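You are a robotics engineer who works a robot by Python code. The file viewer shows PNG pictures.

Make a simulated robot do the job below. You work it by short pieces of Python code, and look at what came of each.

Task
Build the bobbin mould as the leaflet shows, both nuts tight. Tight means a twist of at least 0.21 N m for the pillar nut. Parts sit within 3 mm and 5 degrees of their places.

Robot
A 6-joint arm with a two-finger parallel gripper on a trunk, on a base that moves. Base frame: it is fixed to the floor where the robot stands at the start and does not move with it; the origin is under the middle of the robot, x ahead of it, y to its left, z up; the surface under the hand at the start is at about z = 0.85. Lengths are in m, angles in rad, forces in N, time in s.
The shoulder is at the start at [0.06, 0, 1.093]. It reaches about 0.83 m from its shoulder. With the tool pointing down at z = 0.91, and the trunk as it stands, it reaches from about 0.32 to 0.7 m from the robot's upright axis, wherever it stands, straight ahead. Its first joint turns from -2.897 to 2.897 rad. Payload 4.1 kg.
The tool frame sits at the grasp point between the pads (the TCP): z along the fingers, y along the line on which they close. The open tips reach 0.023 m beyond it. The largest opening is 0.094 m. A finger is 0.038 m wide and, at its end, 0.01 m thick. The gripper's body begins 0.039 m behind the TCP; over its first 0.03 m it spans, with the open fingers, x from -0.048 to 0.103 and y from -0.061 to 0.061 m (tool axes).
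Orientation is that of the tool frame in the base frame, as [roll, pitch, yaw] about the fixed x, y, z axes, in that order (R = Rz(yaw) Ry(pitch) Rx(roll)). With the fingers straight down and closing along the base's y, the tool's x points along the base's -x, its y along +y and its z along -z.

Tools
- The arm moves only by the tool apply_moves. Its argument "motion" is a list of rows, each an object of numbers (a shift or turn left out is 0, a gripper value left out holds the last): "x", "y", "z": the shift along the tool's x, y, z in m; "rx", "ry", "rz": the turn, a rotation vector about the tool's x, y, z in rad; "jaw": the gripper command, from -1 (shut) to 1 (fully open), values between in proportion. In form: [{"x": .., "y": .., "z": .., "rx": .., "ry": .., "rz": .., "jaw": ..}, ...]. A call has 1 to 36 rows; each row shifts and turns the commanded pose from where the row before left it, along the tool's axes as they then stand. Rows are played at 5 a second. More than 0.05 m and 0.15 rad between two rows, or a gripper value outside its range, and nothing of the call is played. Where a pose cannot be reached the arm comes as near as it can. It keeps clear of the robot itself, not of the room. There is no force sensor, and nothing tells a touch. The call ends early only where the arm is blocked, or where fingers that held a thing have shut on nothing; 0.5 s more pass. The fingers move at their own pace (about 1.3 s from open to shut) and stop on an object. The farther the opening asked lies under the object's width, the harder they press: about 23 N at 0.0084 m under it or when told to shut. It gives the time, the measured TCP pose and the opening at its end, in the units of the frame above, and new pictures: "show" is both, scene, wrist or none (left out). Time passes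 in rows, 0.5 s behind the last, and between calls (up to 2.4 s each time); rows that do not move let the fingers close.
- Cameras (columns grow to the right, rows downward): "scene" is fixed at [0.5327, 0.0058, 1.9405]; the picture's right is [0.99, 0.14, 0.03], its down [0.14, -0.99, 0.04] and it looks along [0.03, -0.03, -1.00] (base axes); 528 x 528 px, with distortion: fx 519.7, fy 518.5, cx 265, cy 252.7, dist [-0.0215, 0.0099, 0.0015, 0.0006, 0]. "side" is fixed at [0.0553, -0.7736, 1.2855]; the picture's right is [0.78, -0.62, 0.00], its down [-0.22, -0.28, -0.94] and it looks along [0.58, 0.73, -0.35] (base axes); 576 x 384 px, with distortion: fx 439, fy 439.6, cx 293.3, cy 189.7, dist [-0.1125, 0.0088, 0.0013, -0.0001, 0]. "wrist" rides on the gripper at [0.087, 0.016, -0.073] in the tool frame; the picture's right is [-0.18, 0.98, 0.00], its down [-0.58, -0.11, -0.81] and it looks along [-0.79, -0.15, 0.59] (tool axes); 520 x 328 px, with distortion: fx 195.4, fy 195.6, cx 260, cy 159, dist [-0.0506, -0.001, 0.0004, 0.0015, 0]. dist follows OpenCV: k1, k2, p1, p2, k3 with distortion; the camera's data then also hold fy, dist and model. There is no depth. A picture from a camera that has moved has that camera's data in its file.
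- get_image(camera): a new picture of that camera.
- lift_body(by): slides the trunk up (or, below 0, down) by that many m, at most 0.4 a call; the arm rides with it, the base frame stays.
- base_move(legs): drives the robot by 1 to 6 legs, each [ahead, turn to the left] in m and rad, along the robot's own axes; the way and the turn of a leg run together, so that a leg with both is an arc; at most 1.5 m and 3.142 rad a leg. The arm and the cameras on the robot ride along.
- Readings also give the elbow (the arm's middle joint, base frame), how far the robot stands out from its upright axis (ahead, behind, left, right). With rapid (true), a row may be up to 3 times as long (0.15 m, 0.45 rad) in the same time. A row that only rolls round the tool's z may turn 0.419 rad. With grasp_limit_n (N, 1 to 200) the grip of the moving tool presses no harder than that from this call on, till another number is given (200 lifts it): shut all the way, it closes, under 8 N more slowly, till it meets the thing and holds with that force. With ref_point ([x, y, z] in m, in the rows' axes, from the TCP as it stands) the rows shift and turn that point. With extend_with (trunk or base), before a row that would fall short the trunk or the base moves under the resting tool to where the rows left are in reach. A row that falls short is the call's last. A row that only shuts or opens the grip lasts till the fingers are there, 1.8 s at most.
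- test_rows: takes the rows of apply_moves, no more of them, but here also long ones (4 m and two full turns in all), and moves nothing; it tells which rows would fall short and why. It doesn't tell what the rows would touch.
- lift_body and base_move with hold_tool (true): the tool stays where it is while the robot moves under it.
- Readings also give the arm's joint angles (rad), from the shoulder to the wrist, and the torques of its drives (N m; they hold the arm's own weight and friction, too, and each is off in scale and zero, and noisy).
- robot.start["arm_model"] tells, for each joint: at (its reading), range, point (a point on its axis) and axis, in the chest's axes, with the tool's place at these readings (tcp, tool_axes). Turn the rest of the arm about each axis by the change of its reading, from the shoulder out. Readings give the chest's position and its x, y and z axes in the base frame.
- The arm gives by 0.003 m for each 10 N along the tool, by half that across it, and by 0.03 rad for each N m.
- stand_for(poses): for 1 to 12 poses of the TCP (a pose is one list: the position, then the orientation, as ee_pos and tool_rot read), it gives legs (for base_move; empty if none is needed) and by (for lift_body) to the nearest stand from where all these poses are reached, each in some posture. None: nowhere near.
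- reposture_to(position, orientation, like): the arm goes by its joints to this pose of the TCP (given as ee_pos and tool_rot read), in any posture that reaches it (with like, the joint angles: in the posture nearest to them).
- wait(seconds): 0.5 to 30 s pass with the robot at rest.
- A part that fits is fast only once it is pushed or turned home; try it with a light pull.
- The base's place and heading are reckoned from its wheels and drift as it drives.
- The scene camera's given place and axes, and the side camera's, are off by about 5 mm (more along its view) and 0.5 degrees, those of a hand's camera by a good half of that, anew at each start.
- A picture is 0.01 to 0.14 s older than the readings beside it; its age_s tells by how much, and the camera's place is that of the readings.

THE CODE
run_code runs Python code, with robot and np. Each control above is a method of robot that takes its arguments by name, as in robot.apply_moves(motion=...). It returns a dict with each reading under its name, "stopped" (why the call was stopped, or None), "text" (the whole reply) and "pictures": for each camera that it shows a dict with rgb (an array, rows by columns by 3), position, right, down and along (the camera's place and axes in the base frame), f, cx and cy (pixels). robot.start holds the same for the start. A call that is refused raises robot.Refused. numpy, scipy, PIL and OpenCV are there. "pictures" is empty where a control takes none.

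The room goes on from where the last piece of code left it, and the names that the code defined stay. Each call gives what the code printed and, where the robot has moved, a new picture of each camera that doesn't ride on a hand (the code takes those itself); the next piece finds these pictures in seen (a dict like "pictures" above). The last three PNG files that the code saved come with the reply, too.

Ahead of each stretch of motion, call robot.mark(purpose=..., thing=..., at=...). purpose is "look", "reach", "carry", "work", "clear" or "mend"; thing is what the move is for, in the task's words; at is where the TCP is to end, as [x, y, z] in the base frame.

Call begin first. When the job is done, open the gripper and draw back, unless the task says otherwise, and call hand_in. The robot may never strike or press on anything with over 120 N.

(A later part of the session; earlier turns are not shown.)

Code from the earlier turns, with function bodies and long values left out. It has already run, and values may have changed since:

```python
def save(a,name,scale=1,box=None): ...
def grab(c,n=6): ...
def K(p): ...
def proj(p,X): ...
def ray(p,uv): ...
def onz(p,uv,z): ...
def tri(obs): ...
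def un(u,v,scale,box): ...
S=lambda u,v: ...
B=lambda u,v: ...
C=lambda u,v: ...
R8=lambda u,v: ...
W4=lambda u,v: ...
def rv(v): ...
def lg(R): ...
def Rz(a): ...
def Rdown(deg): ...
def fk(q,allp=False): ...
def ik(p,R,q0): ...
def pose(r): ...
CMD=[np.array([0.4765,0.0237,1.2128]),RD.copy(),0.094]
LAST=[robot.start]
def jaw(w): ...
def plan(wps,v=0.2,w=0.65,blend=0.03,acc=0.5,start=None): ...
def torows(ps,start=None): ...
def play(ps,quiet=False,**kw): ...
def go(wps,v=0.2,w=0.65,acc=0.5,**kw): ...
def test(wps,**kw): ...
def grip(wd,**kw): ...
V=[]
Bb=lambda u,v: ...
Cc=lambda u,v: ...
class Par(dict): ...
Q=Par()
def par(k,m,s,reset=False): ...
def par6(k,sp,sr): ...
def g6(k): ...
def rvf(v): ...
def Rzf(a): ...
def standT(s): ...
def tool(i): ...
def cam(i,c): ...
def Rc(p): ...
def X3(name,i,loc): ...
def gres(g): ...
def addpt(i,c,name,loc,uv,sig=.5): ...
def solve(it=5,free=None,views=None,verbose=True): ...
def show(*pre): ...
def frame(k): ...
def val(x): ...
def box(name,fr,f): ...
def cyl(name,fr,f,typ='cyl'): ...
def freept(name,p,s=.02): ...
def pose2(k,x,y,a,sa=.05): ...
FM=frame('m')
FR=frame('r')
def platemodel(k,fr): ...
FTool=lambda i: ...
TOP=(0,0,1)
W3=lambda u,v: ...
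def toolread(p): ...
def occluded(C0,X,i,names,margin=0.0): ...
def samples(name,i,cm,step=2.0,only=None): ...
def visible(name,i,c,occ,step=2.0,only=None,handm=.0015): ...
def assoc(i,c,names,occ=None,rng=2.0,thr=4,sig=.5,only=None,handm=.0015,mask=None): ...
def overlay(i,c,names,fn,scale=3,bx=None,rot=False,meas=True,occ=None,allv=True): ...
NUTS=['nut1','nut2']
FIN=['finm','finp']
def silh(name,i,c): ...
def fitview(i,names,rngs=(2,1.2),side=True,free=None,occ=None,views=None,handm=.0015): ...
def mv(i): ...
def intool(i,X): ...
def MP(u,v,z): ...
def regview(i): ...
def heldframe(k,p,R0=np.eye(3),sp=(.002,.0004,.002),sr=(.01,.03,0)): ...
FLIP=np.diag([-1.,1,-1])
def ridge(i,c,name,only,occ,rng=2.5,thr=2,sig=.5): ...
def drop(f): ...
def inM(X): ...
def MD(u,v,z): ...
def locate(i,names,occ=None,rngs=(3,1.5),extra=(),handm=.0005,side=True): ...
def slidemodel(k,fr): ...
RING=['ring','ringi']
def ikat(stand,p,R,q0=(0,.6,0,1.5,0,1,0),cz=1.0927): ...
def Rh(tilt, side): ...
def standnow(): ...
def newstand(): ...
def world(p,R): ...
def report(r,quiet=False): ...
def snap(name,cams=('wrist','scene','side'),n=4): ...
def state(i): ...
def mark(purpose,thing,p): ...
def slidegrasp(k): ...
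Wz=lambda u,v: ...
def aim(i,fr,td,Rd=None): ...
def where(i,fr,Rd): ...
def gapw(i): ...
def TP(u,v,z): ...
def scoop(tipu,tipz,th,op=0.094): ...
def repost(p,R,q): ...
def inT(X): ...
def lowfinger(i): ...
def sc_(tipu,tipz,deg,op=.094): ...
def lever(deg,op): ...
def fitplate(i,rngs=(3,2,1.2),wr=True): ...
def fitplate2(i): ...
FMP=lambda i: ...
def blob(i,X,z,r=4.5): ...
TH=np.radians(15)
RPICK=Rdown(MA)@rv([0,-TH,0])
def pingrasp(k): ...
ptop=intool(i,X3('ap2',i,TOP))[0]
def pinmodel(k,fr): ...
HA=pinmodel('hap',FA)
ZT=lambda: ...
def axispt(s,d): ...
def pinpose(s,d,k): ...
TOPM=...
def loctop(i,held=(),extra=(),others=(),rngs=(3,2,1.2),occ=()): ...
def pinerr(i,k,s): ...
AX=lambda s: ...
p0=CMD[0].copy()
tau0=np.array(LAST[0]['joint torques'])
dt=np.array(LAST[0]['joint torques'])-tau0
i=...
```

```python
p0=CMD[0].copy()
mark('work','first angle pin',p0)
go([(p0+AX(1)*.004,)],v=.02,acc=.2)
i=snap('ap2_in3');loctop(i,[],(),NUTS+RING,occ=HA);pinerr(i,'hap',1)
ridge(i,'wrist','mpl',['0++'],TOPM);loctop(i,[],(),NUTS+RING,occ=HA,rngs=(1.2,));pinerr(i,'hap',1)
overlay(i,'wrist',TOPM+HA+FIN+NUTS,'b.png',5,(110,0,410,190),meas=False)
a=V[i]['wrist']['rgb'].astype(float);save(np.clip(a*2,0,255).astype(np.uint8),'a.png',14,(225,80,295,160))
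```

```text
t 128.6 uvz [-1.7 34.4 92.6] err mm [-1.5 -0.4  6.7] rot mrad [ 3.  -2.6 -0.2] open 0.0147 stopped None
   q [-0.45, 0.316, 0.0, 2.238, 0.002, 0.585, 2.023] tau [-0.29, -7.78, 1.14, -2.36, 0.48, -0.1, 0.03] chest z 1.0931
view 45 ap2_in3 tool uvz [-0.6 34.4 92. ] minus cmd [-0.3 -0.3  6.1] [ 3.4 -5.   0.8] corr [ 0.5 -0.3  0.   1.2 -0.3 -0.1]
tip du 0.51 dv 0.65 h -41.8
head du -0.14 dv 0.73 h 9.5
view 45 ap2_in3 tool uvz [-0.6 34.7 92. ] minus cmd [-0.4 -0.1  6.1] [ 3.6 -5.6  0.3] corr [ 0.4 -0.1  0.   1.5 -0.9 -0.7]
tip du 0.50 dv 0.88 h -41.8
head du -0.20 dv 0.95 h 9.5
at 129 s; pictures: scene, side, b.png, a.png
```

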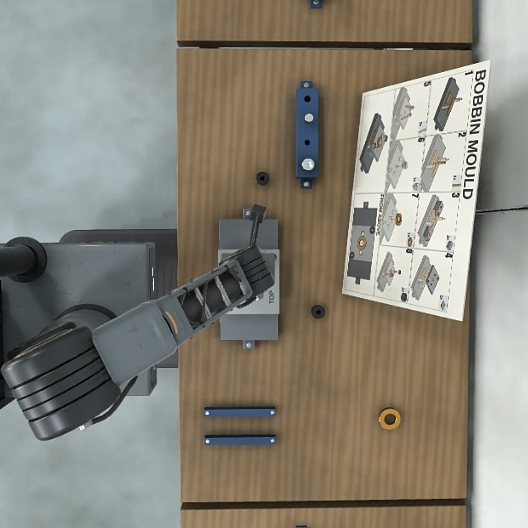

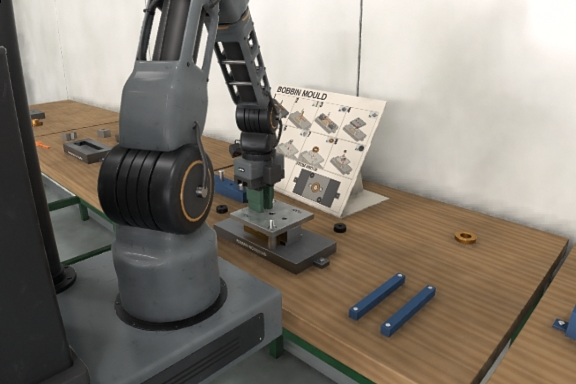

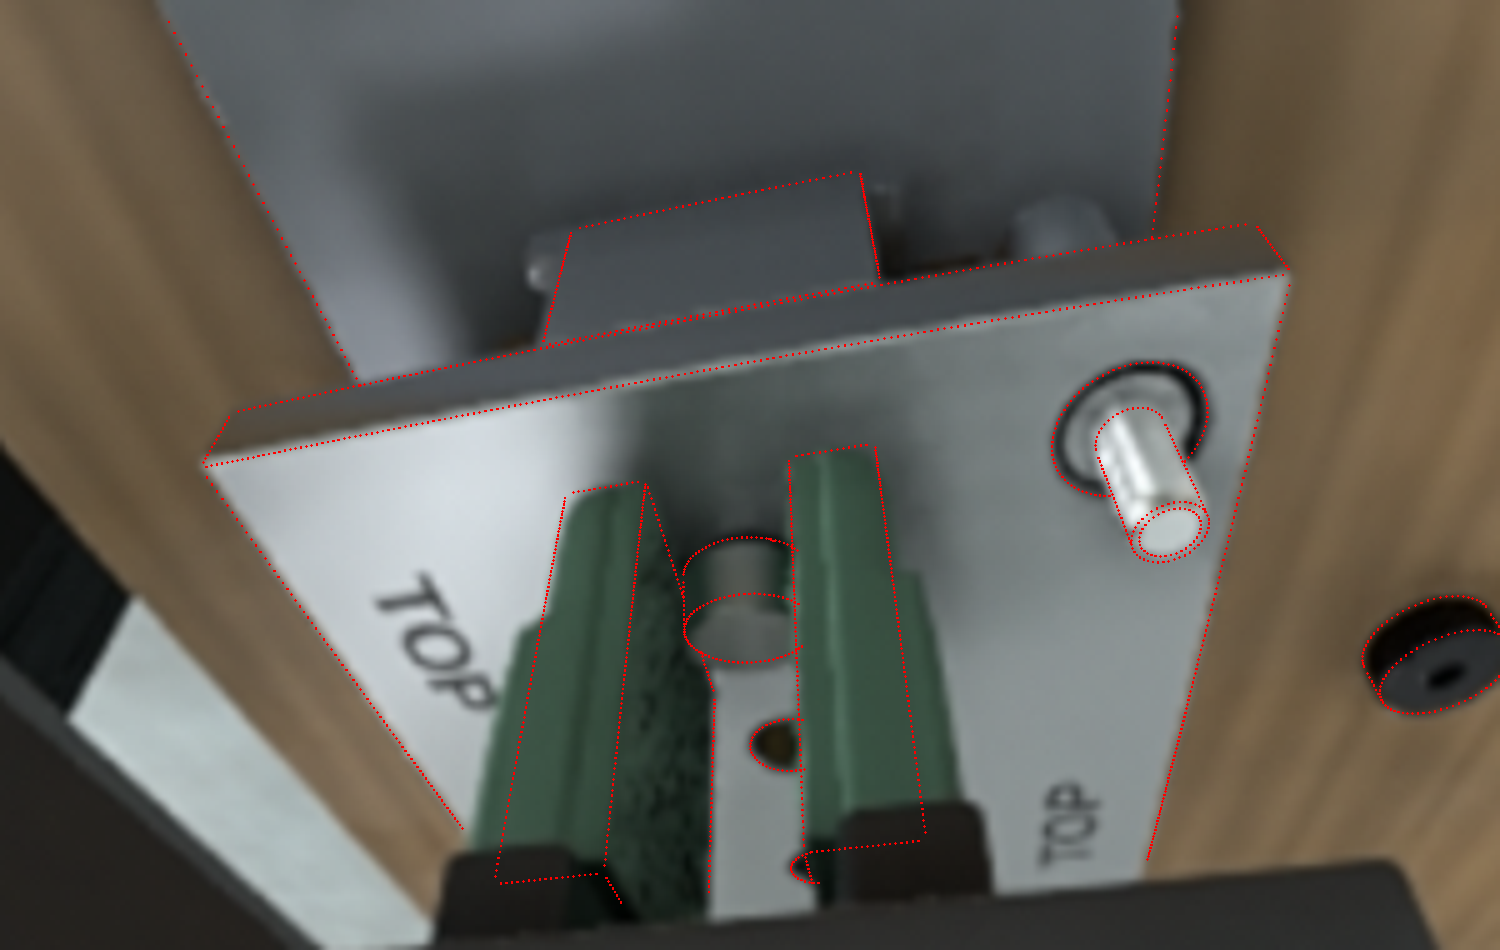

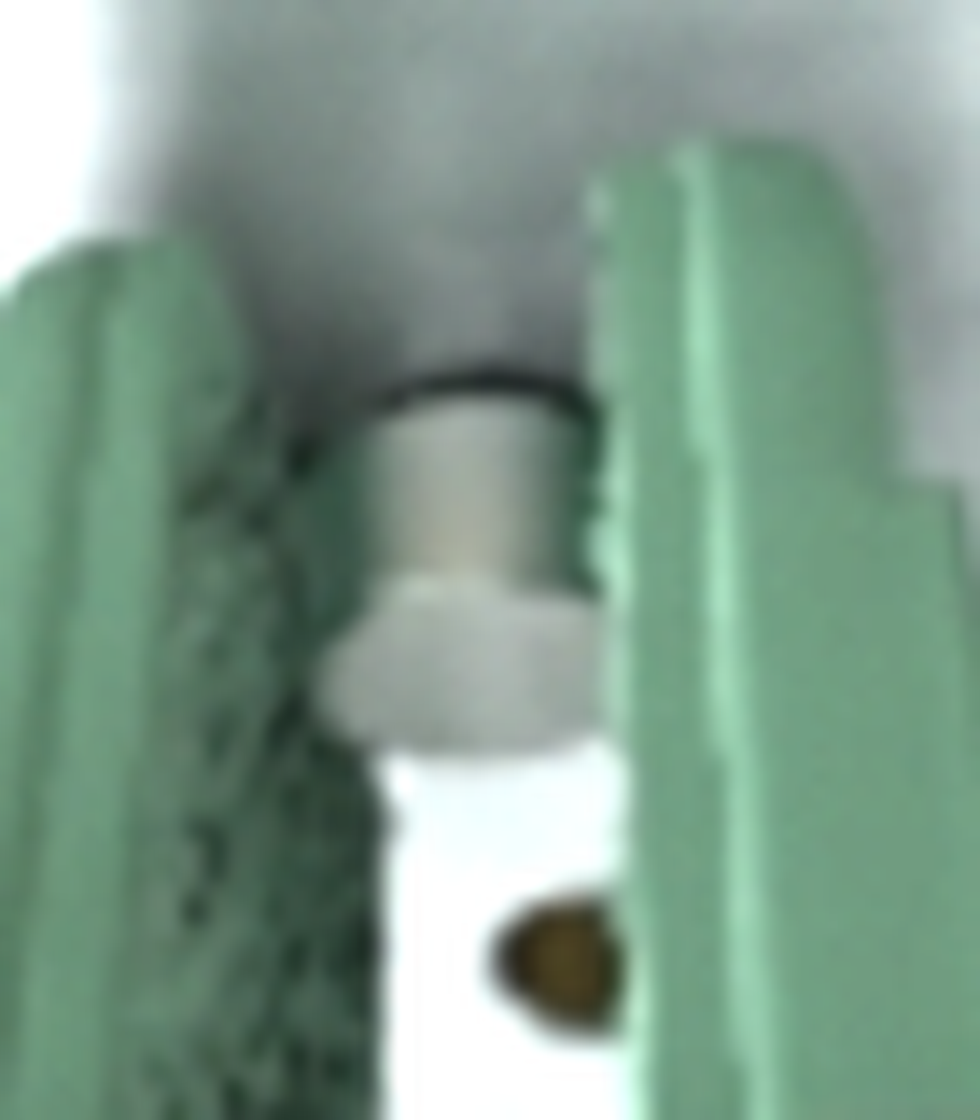

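```python
p0=CMD[0].copy()
go([(p0+MD(0,-.0008,.0058)-AX(1)*.002,)],v=.02,acc=.2)
i=snap('ap2_pull');loctop(i,[],(),NUTS+RING,occ=HA);pinerr(i,'hap',1)
overlay(i,'wrist',TOPM+HA+FIN+NUTS,'b.png',5,(110,0,410,190),meas=False)
```

```text
t 129.6 uvz [-0.6 33.9 93.3] err mm [-0.3  0.5 -0.3] rot mrad [ 5.  -1.6 -0.2] open 0.0147 stopped None
   q [-0.447, 0.305, 0.0, 2.241, 0.009, 0.59, 2.016] tau [0.72, -15.1, 1.09, -5.09, 0.19, 0.37, 0.03] chest z 1.0942
view 46 ap2_pull tool uvz [-0.7 34.1 93.5] minus cmd [-0.4  0.6 -0.2] [ 6.2 -3.2  0.8] corr [-0.  -0.7  0.7 -1.2 -2.3  0.8]
tip du 0.27 dv 0.87 h -40.3
head du -0.29 dv 0.81 h 11.0
at 130 s; pictures: scene, side, b.png
```

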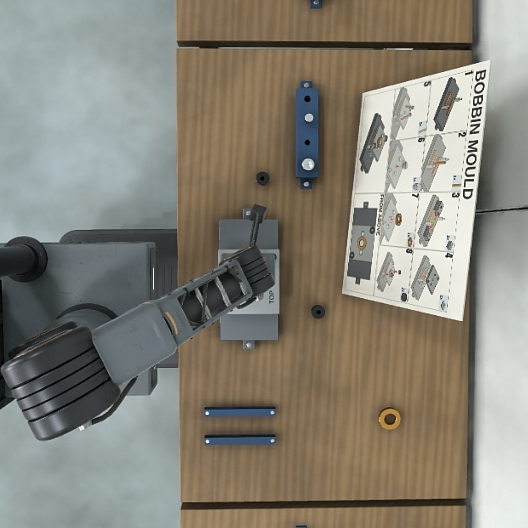

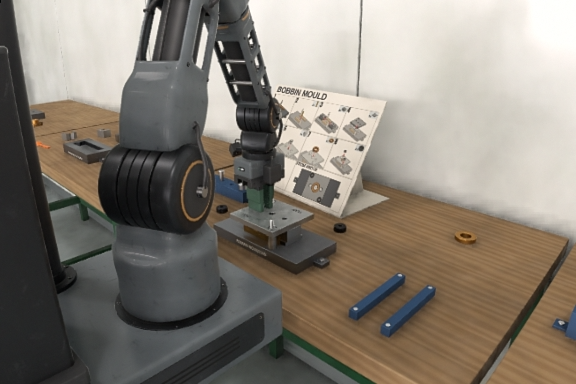

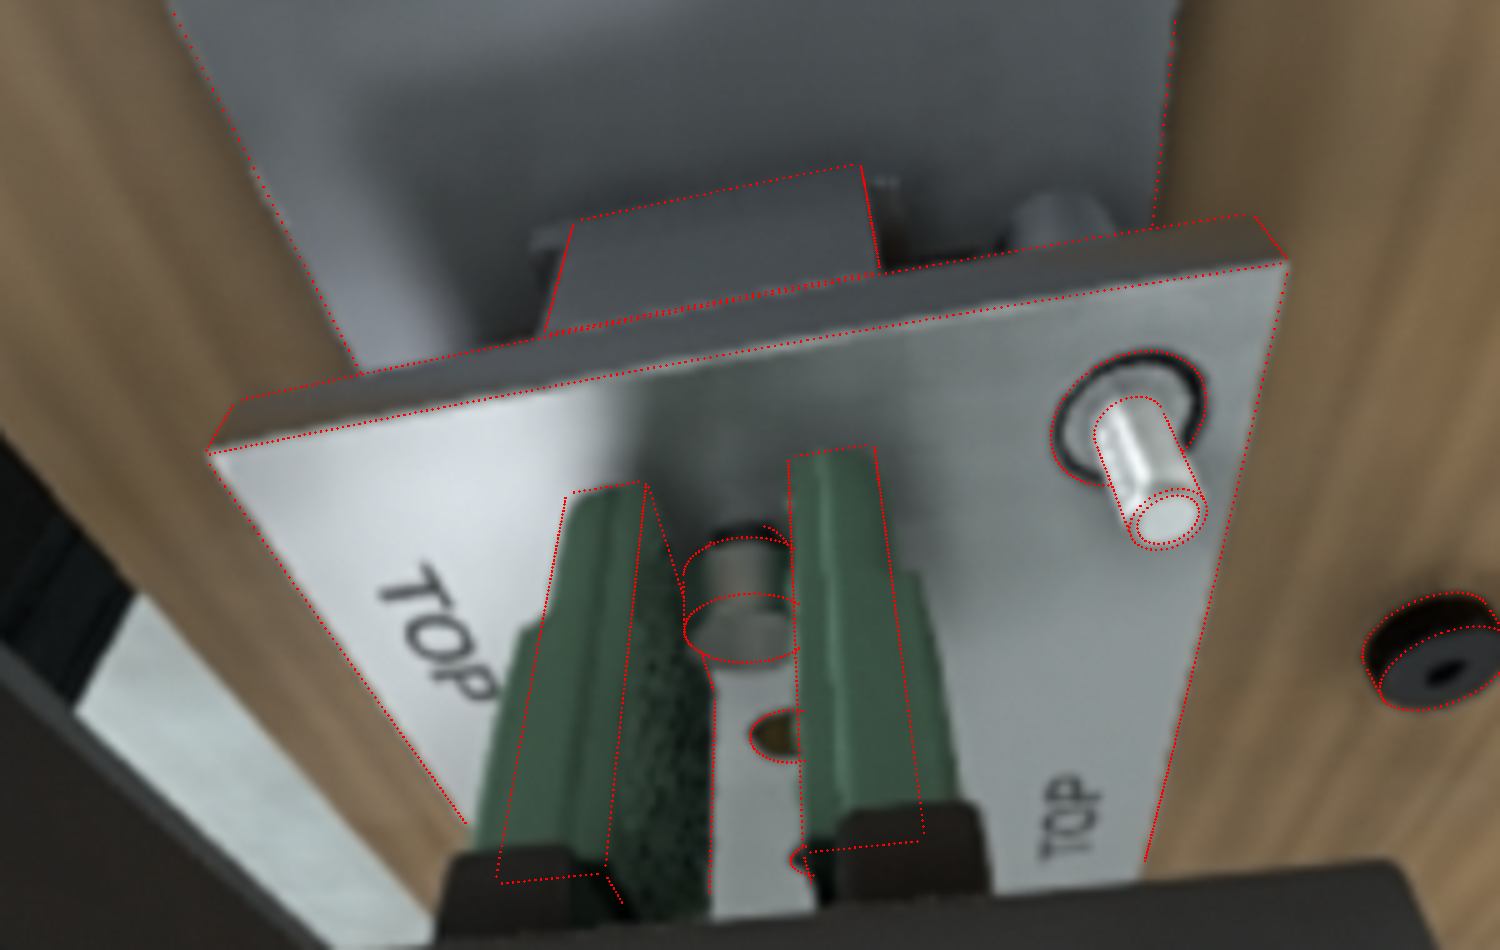

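```python
p0=CMD[0].copy();p1=p0+AX(1)*.0028+MD(0,-.0004,0)
play([(p0*.5+p1*.5,CMD[1],0.0),(p1,CMD[1],0.0)],quiet=True)
mark('clear','first angle pin',p1+[0,0,.035])
grip(.024)
i=snap('ap2_rel')
pg,Rg=pingrasp('ap1');mark('reach','second angle pin',pg)
go([(p1+[0,0,.035],None,.03,.1),(pg+MD(-.008,-.01,.05),Rg),(pg+MD(-.001,0,.018),None,None,.12),(pg,None,None,.05)],w=.7)
i=snap('ap1_at');RK=['rack','ap1','ap1s','bush']
locate(i,RK,rngs=(3,2,1.2),side=False);ridge(i,'wrist','rack',['-0+'],RK);locate(i,RK,rngs=(1.2,),side=False);state(i)
print(intool(i,X3('ap1',i,TOP))*1e3)
overlay(i,'wrist',RK+FIN,'a.png',5,(110,0,410,190),meas=False)
par('pl_d',.0105,.002);par('pr_d',.0105,.002)
def seated(s,k): return lambda i:(FM(i)[0]@rvf([s*TH,0,0]),axispt(s,Q[k]))
PL=pinmodel('pl',seated(1,'pl_d'));PRr=pinmodel('pr',seated(-1,'pr_d'))
overlay(i,'side',TOPM+PL,'b.png',14,(225,185,325,255),meas=False)
```

```text
t 131.3 uvz [-1.2 34.  91. ] err mm [-0.9  0.2  0.1] rot mrad [ 3.  -1.6 -0.2] open 0.0238 stopped None
   q [-0.449, 0.314, 0.0, 2.241, 0.003, 0.585, 2.019] tau [0.67, -14.46, 1.24, -6.99, 0.21, -0.09, 0.03] chest z 1.0943
t 135.4 uvz [115.  322.9  71.7] err mm [-0.9 -0.8 -1.2] rot mrad [-1.5  3.8 -2.2] open 0.0297 stopped None
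   q [-0.852, 0.981, 0.0, 1.131, -0.258, 0.876, 1.011] tau [0.66, -26.48, 1.17, -10.37, -0.02, -0.11, 0.03] chest z 1.0943
view 48 ap1_at tool uvz [115.8 323.8  72.2] minus cmd [-0.   0.1 -0.7] [-1.8  3.  -3.8] corr [ 1.2 -0.1  0.4  0.5 -1.7 -0.6]
[[-0.246  -0.0593 14.8281]]
at 135 s; pictures: scene, side, a.png, b.png
```

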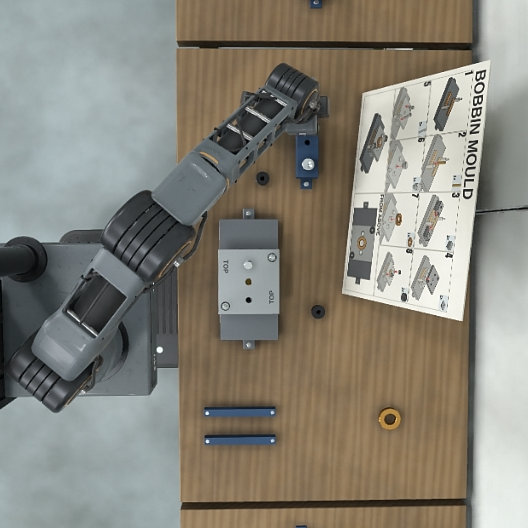

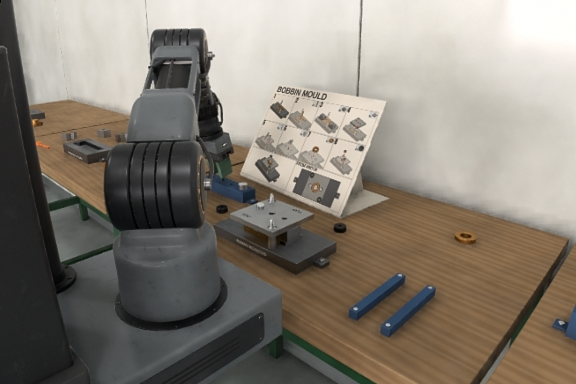

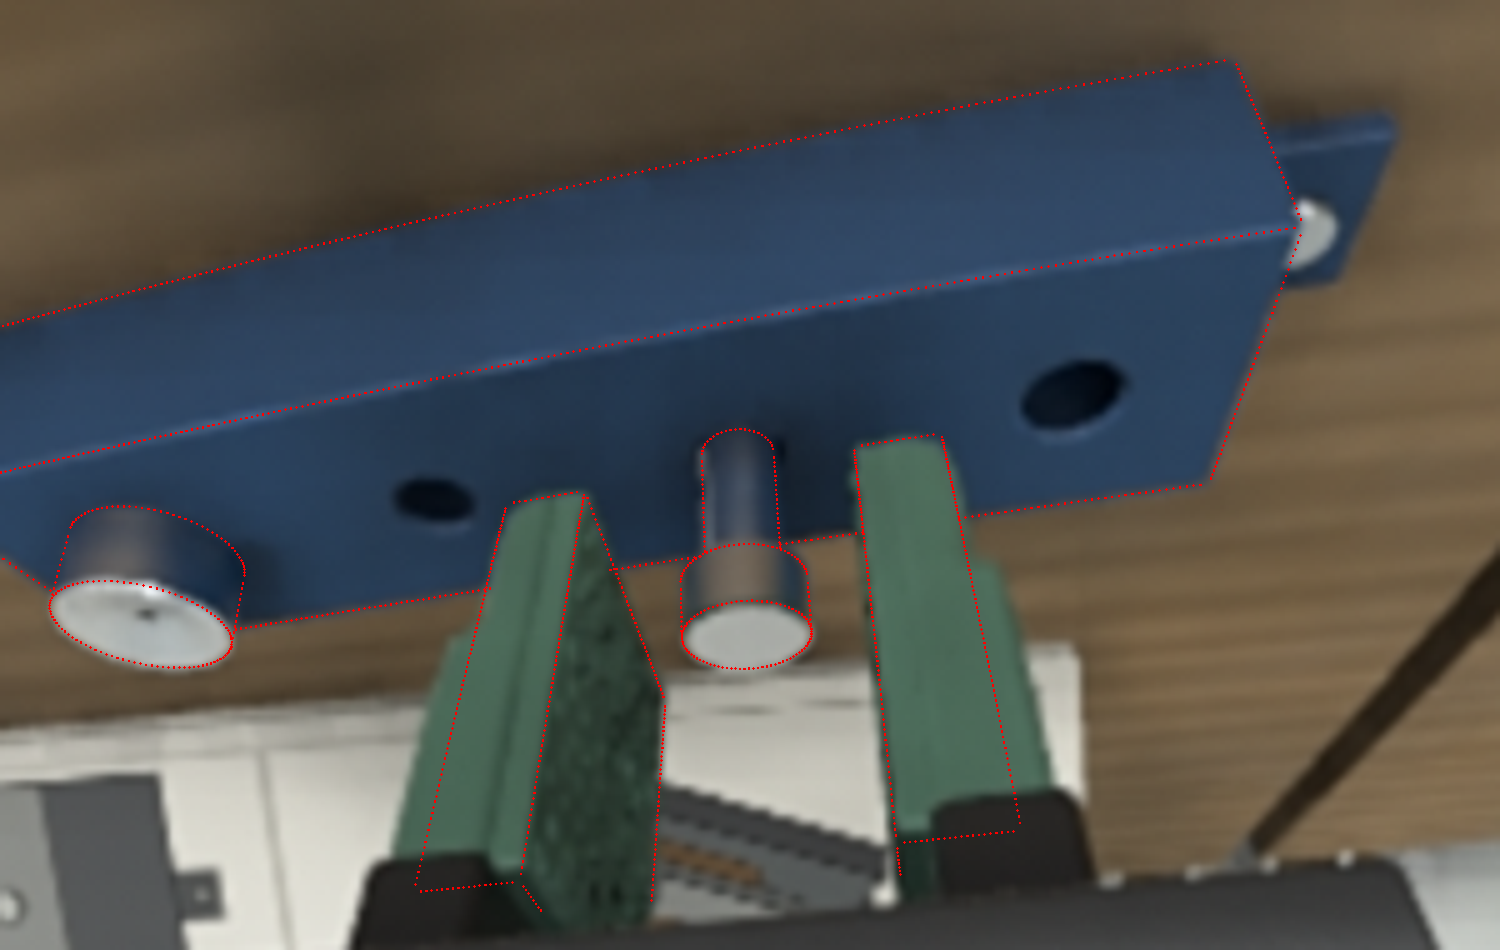

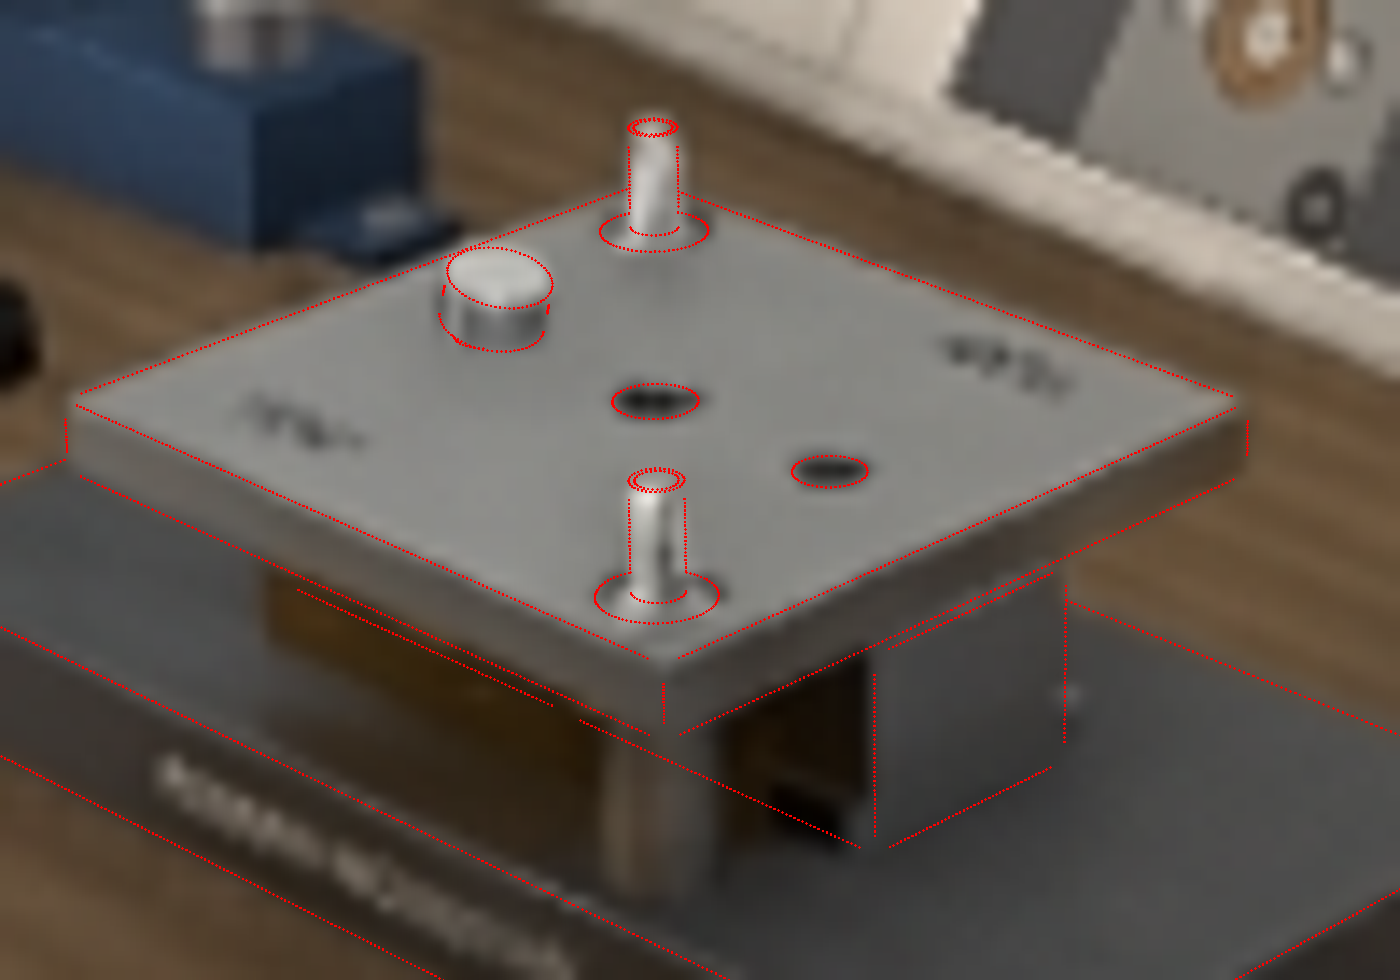

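```python
ptop=intool(i,X3('ap1',i,TOP))[0]
grip(0.0)
FB=heldframe('hq',(ptop[0],0,ptop[2]),rv([0,TH-.003,0])@FLIP,sp=(.0004,.0003,.0004),sr=(.01,.008,0));HQ=pinmodel('hqp',FB)
if .013<LAST[0]['opening']<.0175:
    mark('carry','second angle pin',pinpose(-1,.010,'hq')[0])
    p0=CMD[0].copy();h=pinpose(-1,.058,'hq')
    go([(p0+[0,0,.035],None,None,.06),(p0+MD(-.015,-.04,.08),RPICK@rv([0,.03,-.15])),(h[0]+MD(0,.008,.028),h[1]),h+(None,.05)],w=.7)
    i=snap('ap1_hover')
    loctop(i,HQ,('hq_',),['nut1','nut2','pl']);show('hq_');pinerr(i,'hqp',-1)
    overlay(i,'wrist',TOPM+HQ+FIN+NUTS+PL,'a.png',7,(160,0,360,160),meas=False)
    overlay(i,'side',TOPM+HQ+FIN+PL,'b.png',20,(253,183,303,228),meas=False)
```

```text
t 136.4 uvz [115.  323.1  71.6] err mm [-0.8 -0.6 -1.3] rot mrad [-1.5  3.8 -2.2] open 0.0145 stopped None
   q [-0.853, 0.983, 0.0, 1.131, -0.258, 0.876, 1.011] tau [0.72, -26.54, 1.26, -9.77, -0.02, -0.14, 0.04] chest z 1.0943
t 140.9 uvz [ -0.4 -21.7 138.9] err mm [-0.4 -0.4  1.1] rot mrad [-2.   1.6 -6.6] open 0.0145 stopped None
   q [-0.298, 0.145, 0.0, 2.286, -0.005, 0.714, -1.258] tau [0.83, -12.79, 1.15, -7.69, 0.12, -0.03, 0.06] chest z 1.0943
view 49 ap1_hover tool uvz [ -0.3 -22.  138.7] minus cmd [-0.3 -0.7  0.8] [-4.5  2.5 -6. ] corr [ 0.4  1.3 -0.9 -1.7  3.   0.1]
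hq_0=-0.3(0.2), hq_3=4.2(3.6), hq_1=0.3(0.1), hq_4=12.6(6.4), hq_2=14.5(0.3), hq_5=0.0(0.0)
tip du -0.64 dv -1.76 h 6.1
head du -0.64 dv -0.99 h 57.2
at 141 s; pictures: scene, side, a.png, b.png
```

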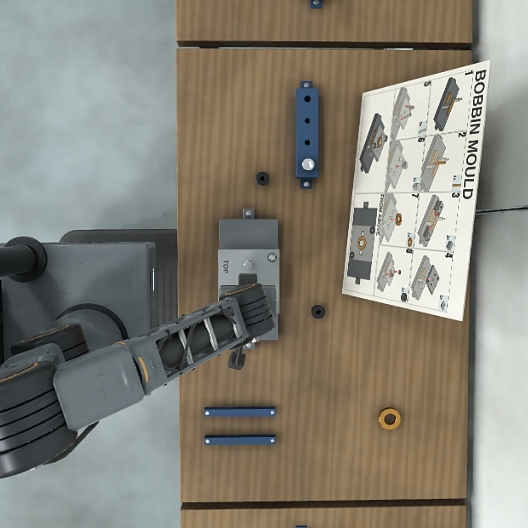

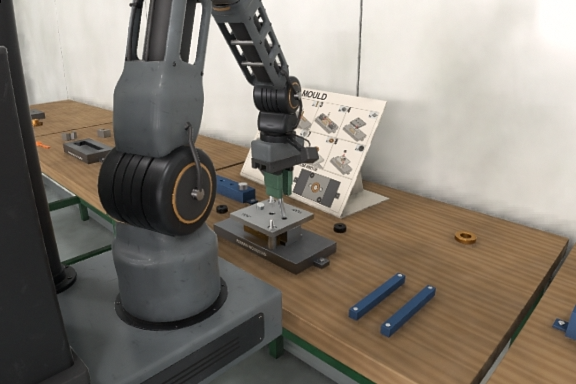

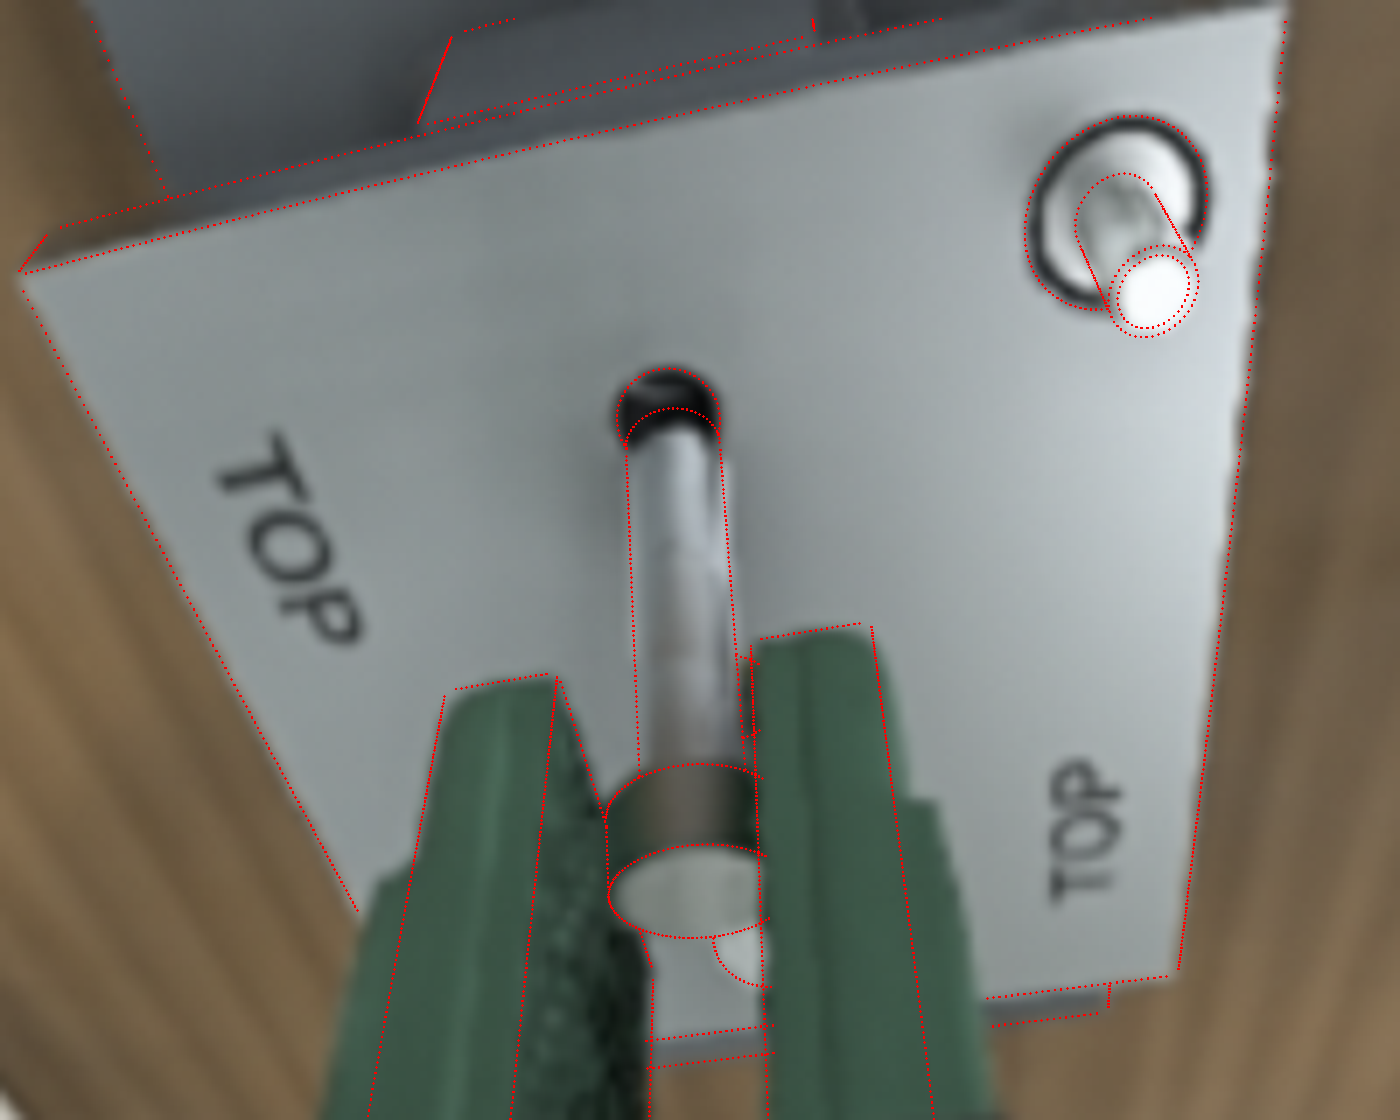

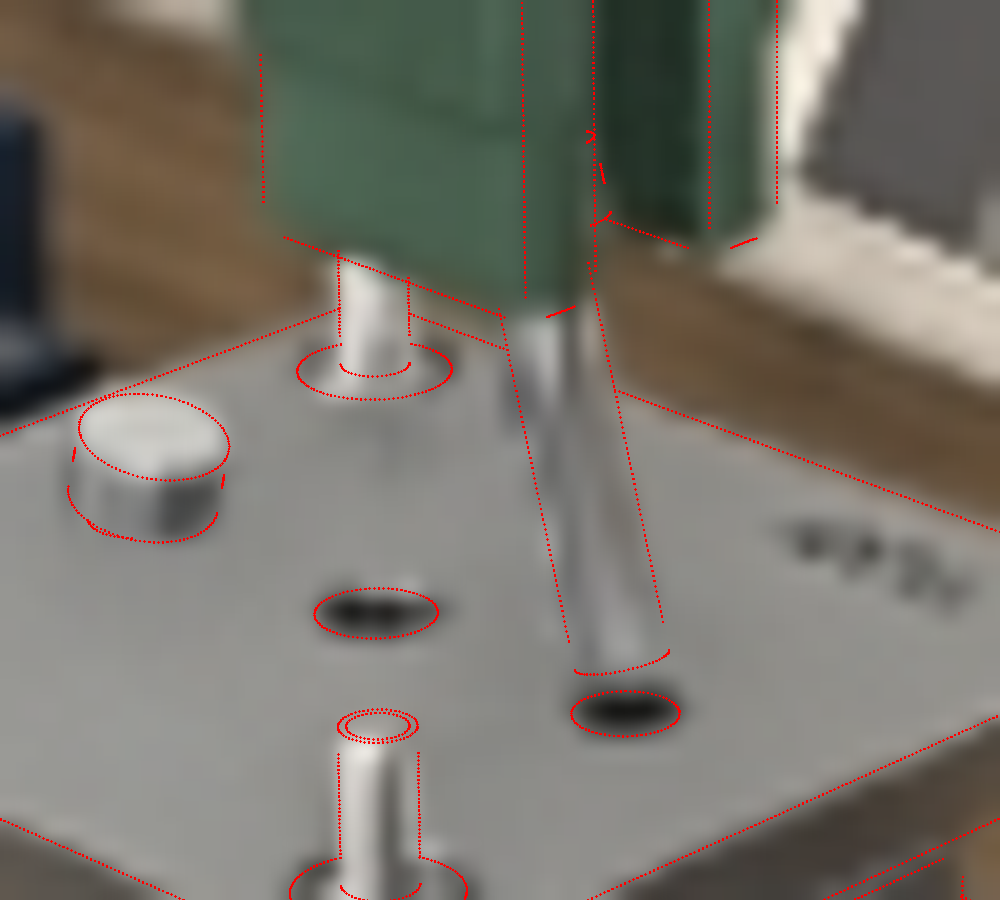

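```python
p0=CMD[0]+MD(.0006,.0012,0);tau0=np.array(LAST[0]['joint torques'])
go([(p0+AX(-1)*.003,None,None,.012),(p0+AX(-1)*.013,)],v=.02,acc=.3)
i=snap('ap1_in1');loctop(i,[],(),NUTS+['pl'],occ=HQ);pinerr(i,'hqp',-1)
overlay(i,'wrist',TOPM+HQ+FIN+NUTS,'a.png',7,(160,0,360,160),meas=False)
dt=np.array(LAST[0]['joint torques'])-tau0
if dt[1]<.8 and abs(dt[3])<1:
    go([(p0+AX(-1)*.024,)],v=.025,acc=.2)
    dt=np.array(LAST[0]['joint torques'])-tau0
    if dt[1]<1 and abs(dt[3])<1.3:
        go([(p0+AX(-1)*.0525,)],v=.025,acc=.3)
    i=snap('ap1_in2');loctop(i,[],(),NUTS+['pl'],occ=HQ);pinerr(i,'hqp',-1)
    overlay(i,'wrist',TOPM+HQ+FIN+NUTS,'b.png',5,(110,0,410,190),meas=False)
```

```text
t 142.9 uvz [ -0.3 -24.2 125.2] err mm [-0.9 -0.7 -0. ] rot mrad [-7.   4.6  1.4] open 0.0145 stopped None
   q [-0.293, 0.182, 0.0, 2.292, -0.009, 0.674, -1.269] tau [0.63, -12.7, 1.14, -8.7, 0.24, -0.24, 0.02] chest z 1.0943
view 50 ap1_in1 tool uvz [  0.7 -24.4 125. ] minus cmd [ 0.1 -0.9 -0.2] [-5.2  4.1  1.8] corr [ 0.9 -0.1 -0.1  0.2  0.7  0.2]
tip du 0.37 dv -0.59 h -7.5
head du 0.34 dv 0.23 h 43.6
at 143 s; pictures: scene, side, a.png
```

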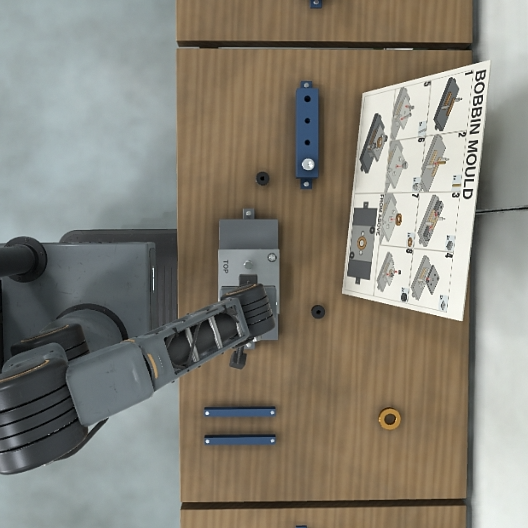

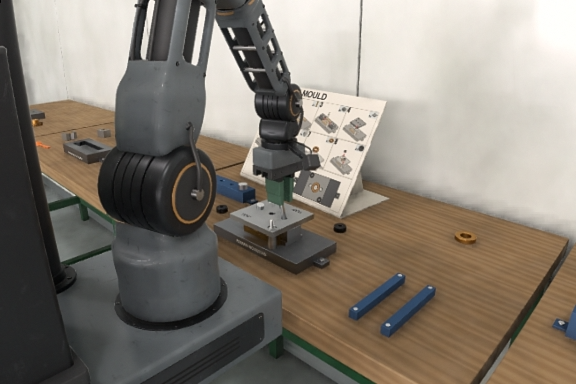

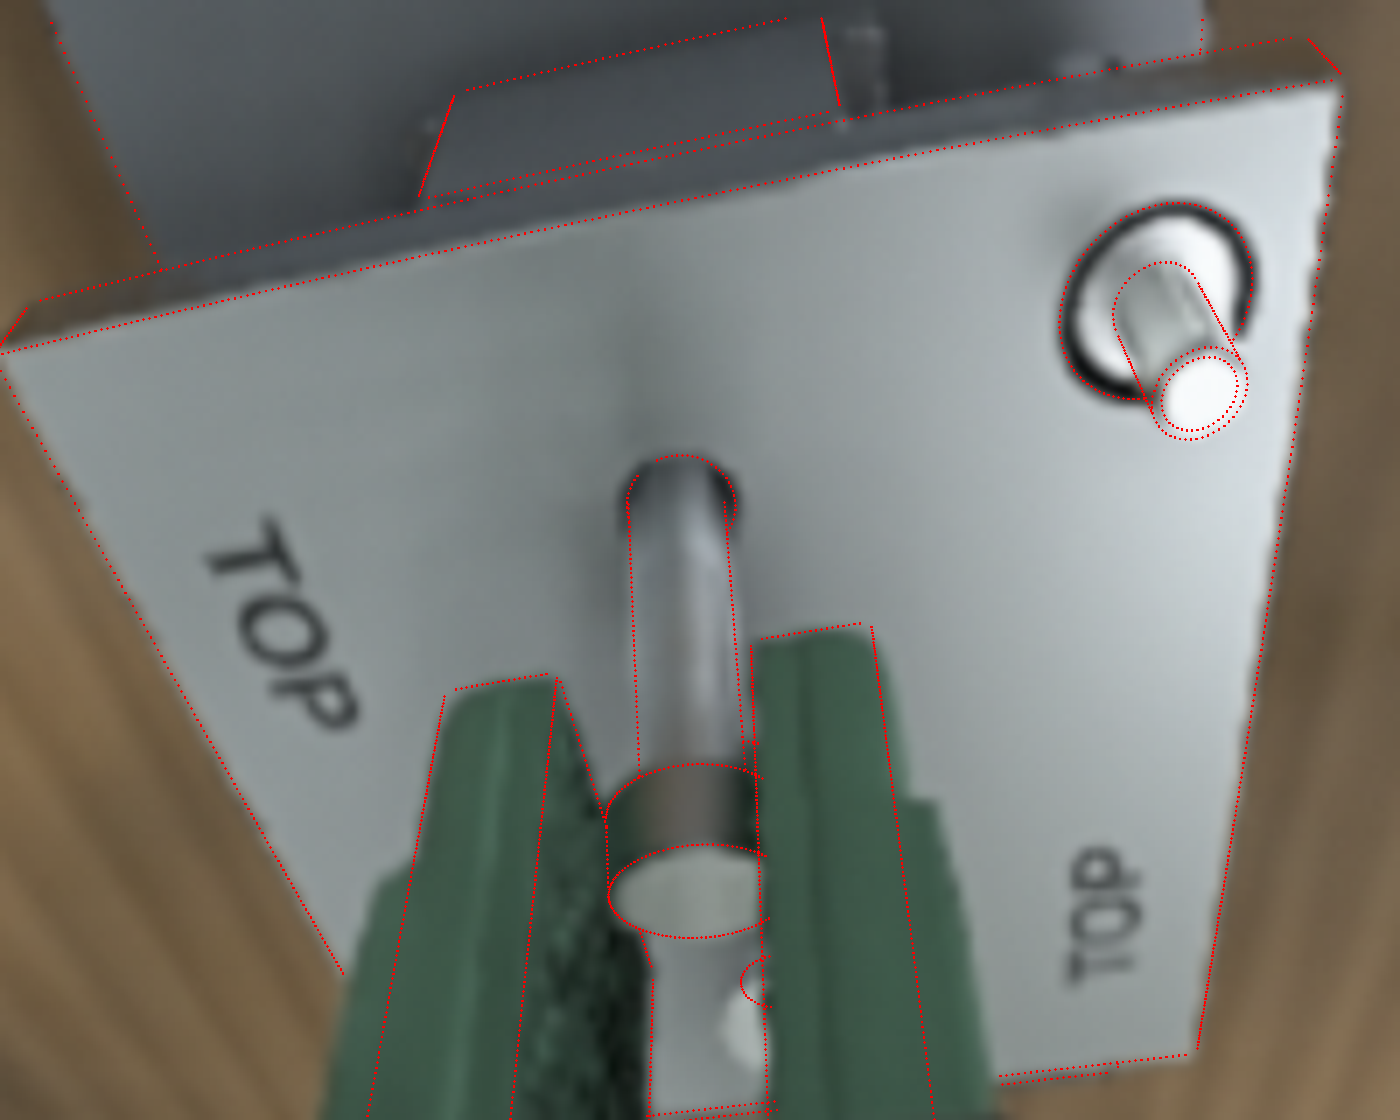

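```python
p0=CMD[0]+MD(-.0002,0,0)
go([(p0+AX(-1)*.012,)],v=.025,acc=.2)
e=(world(*pose(LAST[0]))[0]-CMD[0])
if e[2]<.0028:
    mark('work','second angle pin',p0+AX(-1)*.035)
    go([(p0+AX(-1)*.039,)],v=.025,acc=.3)
i=snap('ap1_in2');loctop(i,[],(),NUTS+['pl'],occ=HQ);pinerr(i,'hqp',-1)
overlay(i,'wrist',TOPM+HQ+FIN+NUTS+PL,'b.png',5,(110,0,410,190),meas=False)
```

```text
t 143.9 uvz [  0.3 -27.4 113.7] err mm [-0.1 -0.8  0.1] rot mrad [-7.   2.6  1.4] open 0.0145 stopped None
   q [-0.286, 0.206, 0.0, 2.302, -0.01, 0.637, -1.274] tau [0.96, -13.47, 1.21, -7.48, 0.31, -0.22, -0.01] chest z 1.0944
t 145.5 uvz [ -0.3 -34.5  93.5] err mm [-0.7 -0.9  6. ] rot mrad [-2.  -0.6  3.4] open 0.0145 stopped None
   q [-0.264, 0.264, 0.0, 2.318, -0.003, 0.56, -1.304] tau [1.45, -9.35, 1.16, -5.52, -0.04, -0.4, 0.03] chest z 1.0933
view 51 ap1_in2 tool uvz [  0.4 -33.3  92.8] minus cmd [0.  0.2 5.2] [-0.6  1.3  4.7] corr [ 0.6 -0.4 -0.8 -0.3  1.2 -0.6]
tip du 0.30 dv -0.58 h -39.8
head du 0.08 dv -0.03 h 11.3
at 146 s; pictures: scene, side, b.png
```

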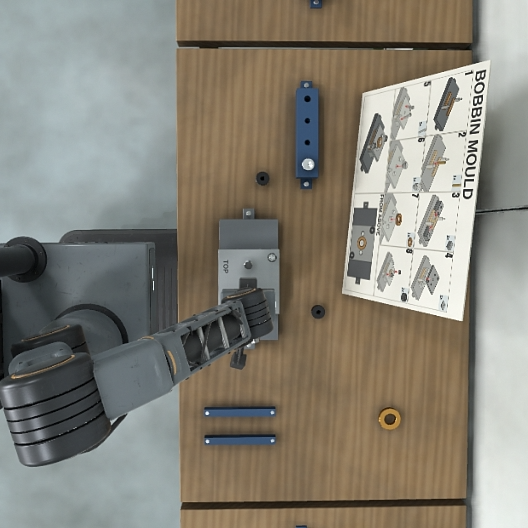

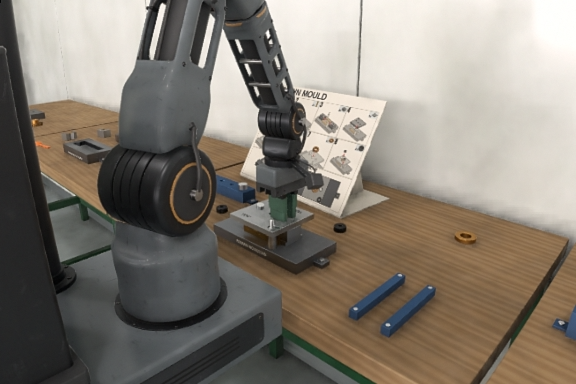

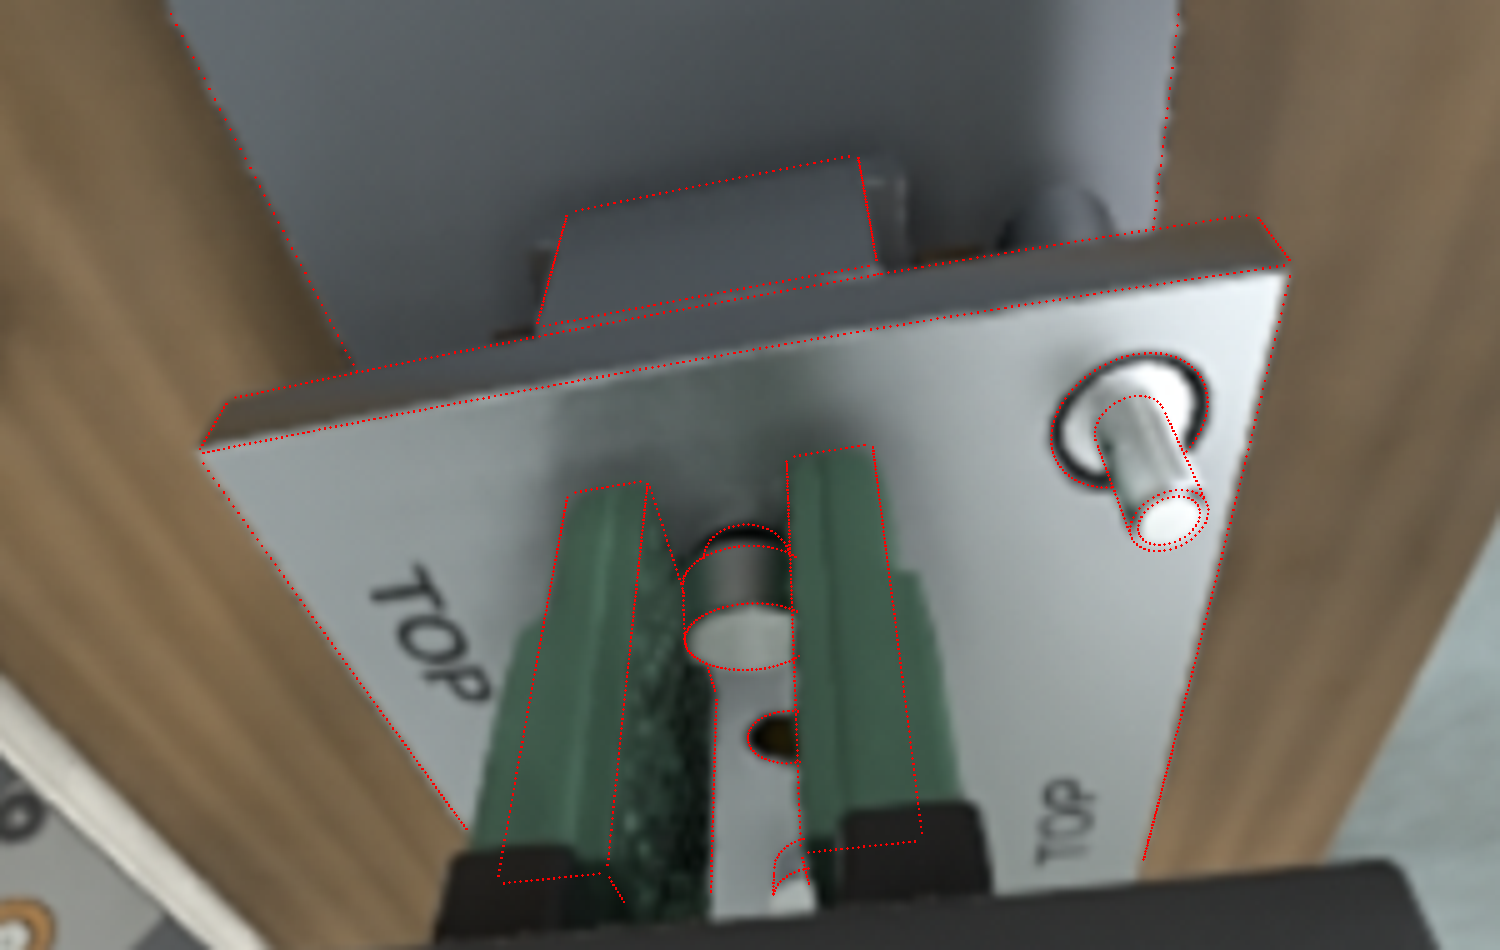

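```python
p0=CMD[0].copy();p1=p0+MD(0,.0005,.0045)
mark('clear','second angle pin',p1+[0,0,.035])
play([(p0*.5+p1*.5,CMD[1],0.0),(p1,CMD[1],0.0),(p1,CMD[1],0.024)])
pg=X3('bush',0,TOP)[0]+[0,0,.0132];print(inM(pg))
mark('reach','sprue bush',pg)
go([(p1+[0,0,.035],None,.03,.1),(MP(.05,.08,.128),None,.04),(pg+MD(0,-.003,.035),None,.042),(pg,None,None,.06)])
i=snap('bush_at');RK=['rack','bush']
for k,s,rr in(('rh1',1.5,.0066),('rh2',.5,.0056),('rh3',-.5,.0056)):
    par(k+'_r',rr,.0005);cyl(k,FR,lambda i,k=k,s=s:(0,s*Q['r_p'],Q['r_h'],Q['r_h'],Q[k+'_r']),'circ')
RK+=['rh1','rh2','rh3']
locate(i,RK+['nut2'],rngs=(3,2,1.2),side=False);state(i)
print(intool(i,X3('bush',i,TOP))*1e3)
overlay(i,'wrist',RK+FIN+['nut2'],'a.png',4,(110,0,500,190),meas=False)
overlay(i,'side',TOPM+PL+PRr,'b.png',14,(225,185,325,255),meas=False)
```

```text
t 146.6 uvz [ -0.2 -34.6  93.5] err mm [-0.5 -1.5  1.5] rot mrad [-4.  -0.6  3.4] open 0.0236 stopped None
   q [-0.265, 0.262, 0.0, 2.32, -0.005, 0.562, -1.3] tau [0.89, -13.79, 1.18, -6.59, 0.1, -0.02, 0.05] chest z 1.0932
[[0.1198 0.234  0.0551]]
t 150.0 uvz [119.8 233.4  54.7] err mm [ 0.  -0.6 -0.4] rot mrad [-6.   1.6  1.4] open 0.0405 stopped None
   q [-0.679, 0.911, 0.0, 1.307, -0.003, 0.927, -0.887] tau [0.73, -25.84, 1.14, -8.89, 0.12, -0.05, 0.06] chest z 1.0932
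view 52 bush_at tool uvz [119.8 233.8  54.2] minus cmd [-0.  -0.1 -1. ] [-5.4 -4.8  5.5] corr [-0.4  1.4 -1.8  0.  -3.6  1.6]
[[-0.2016  0.0381 12.2189]]
at 150 s; pictures: scene, side, a.png, b.png
```

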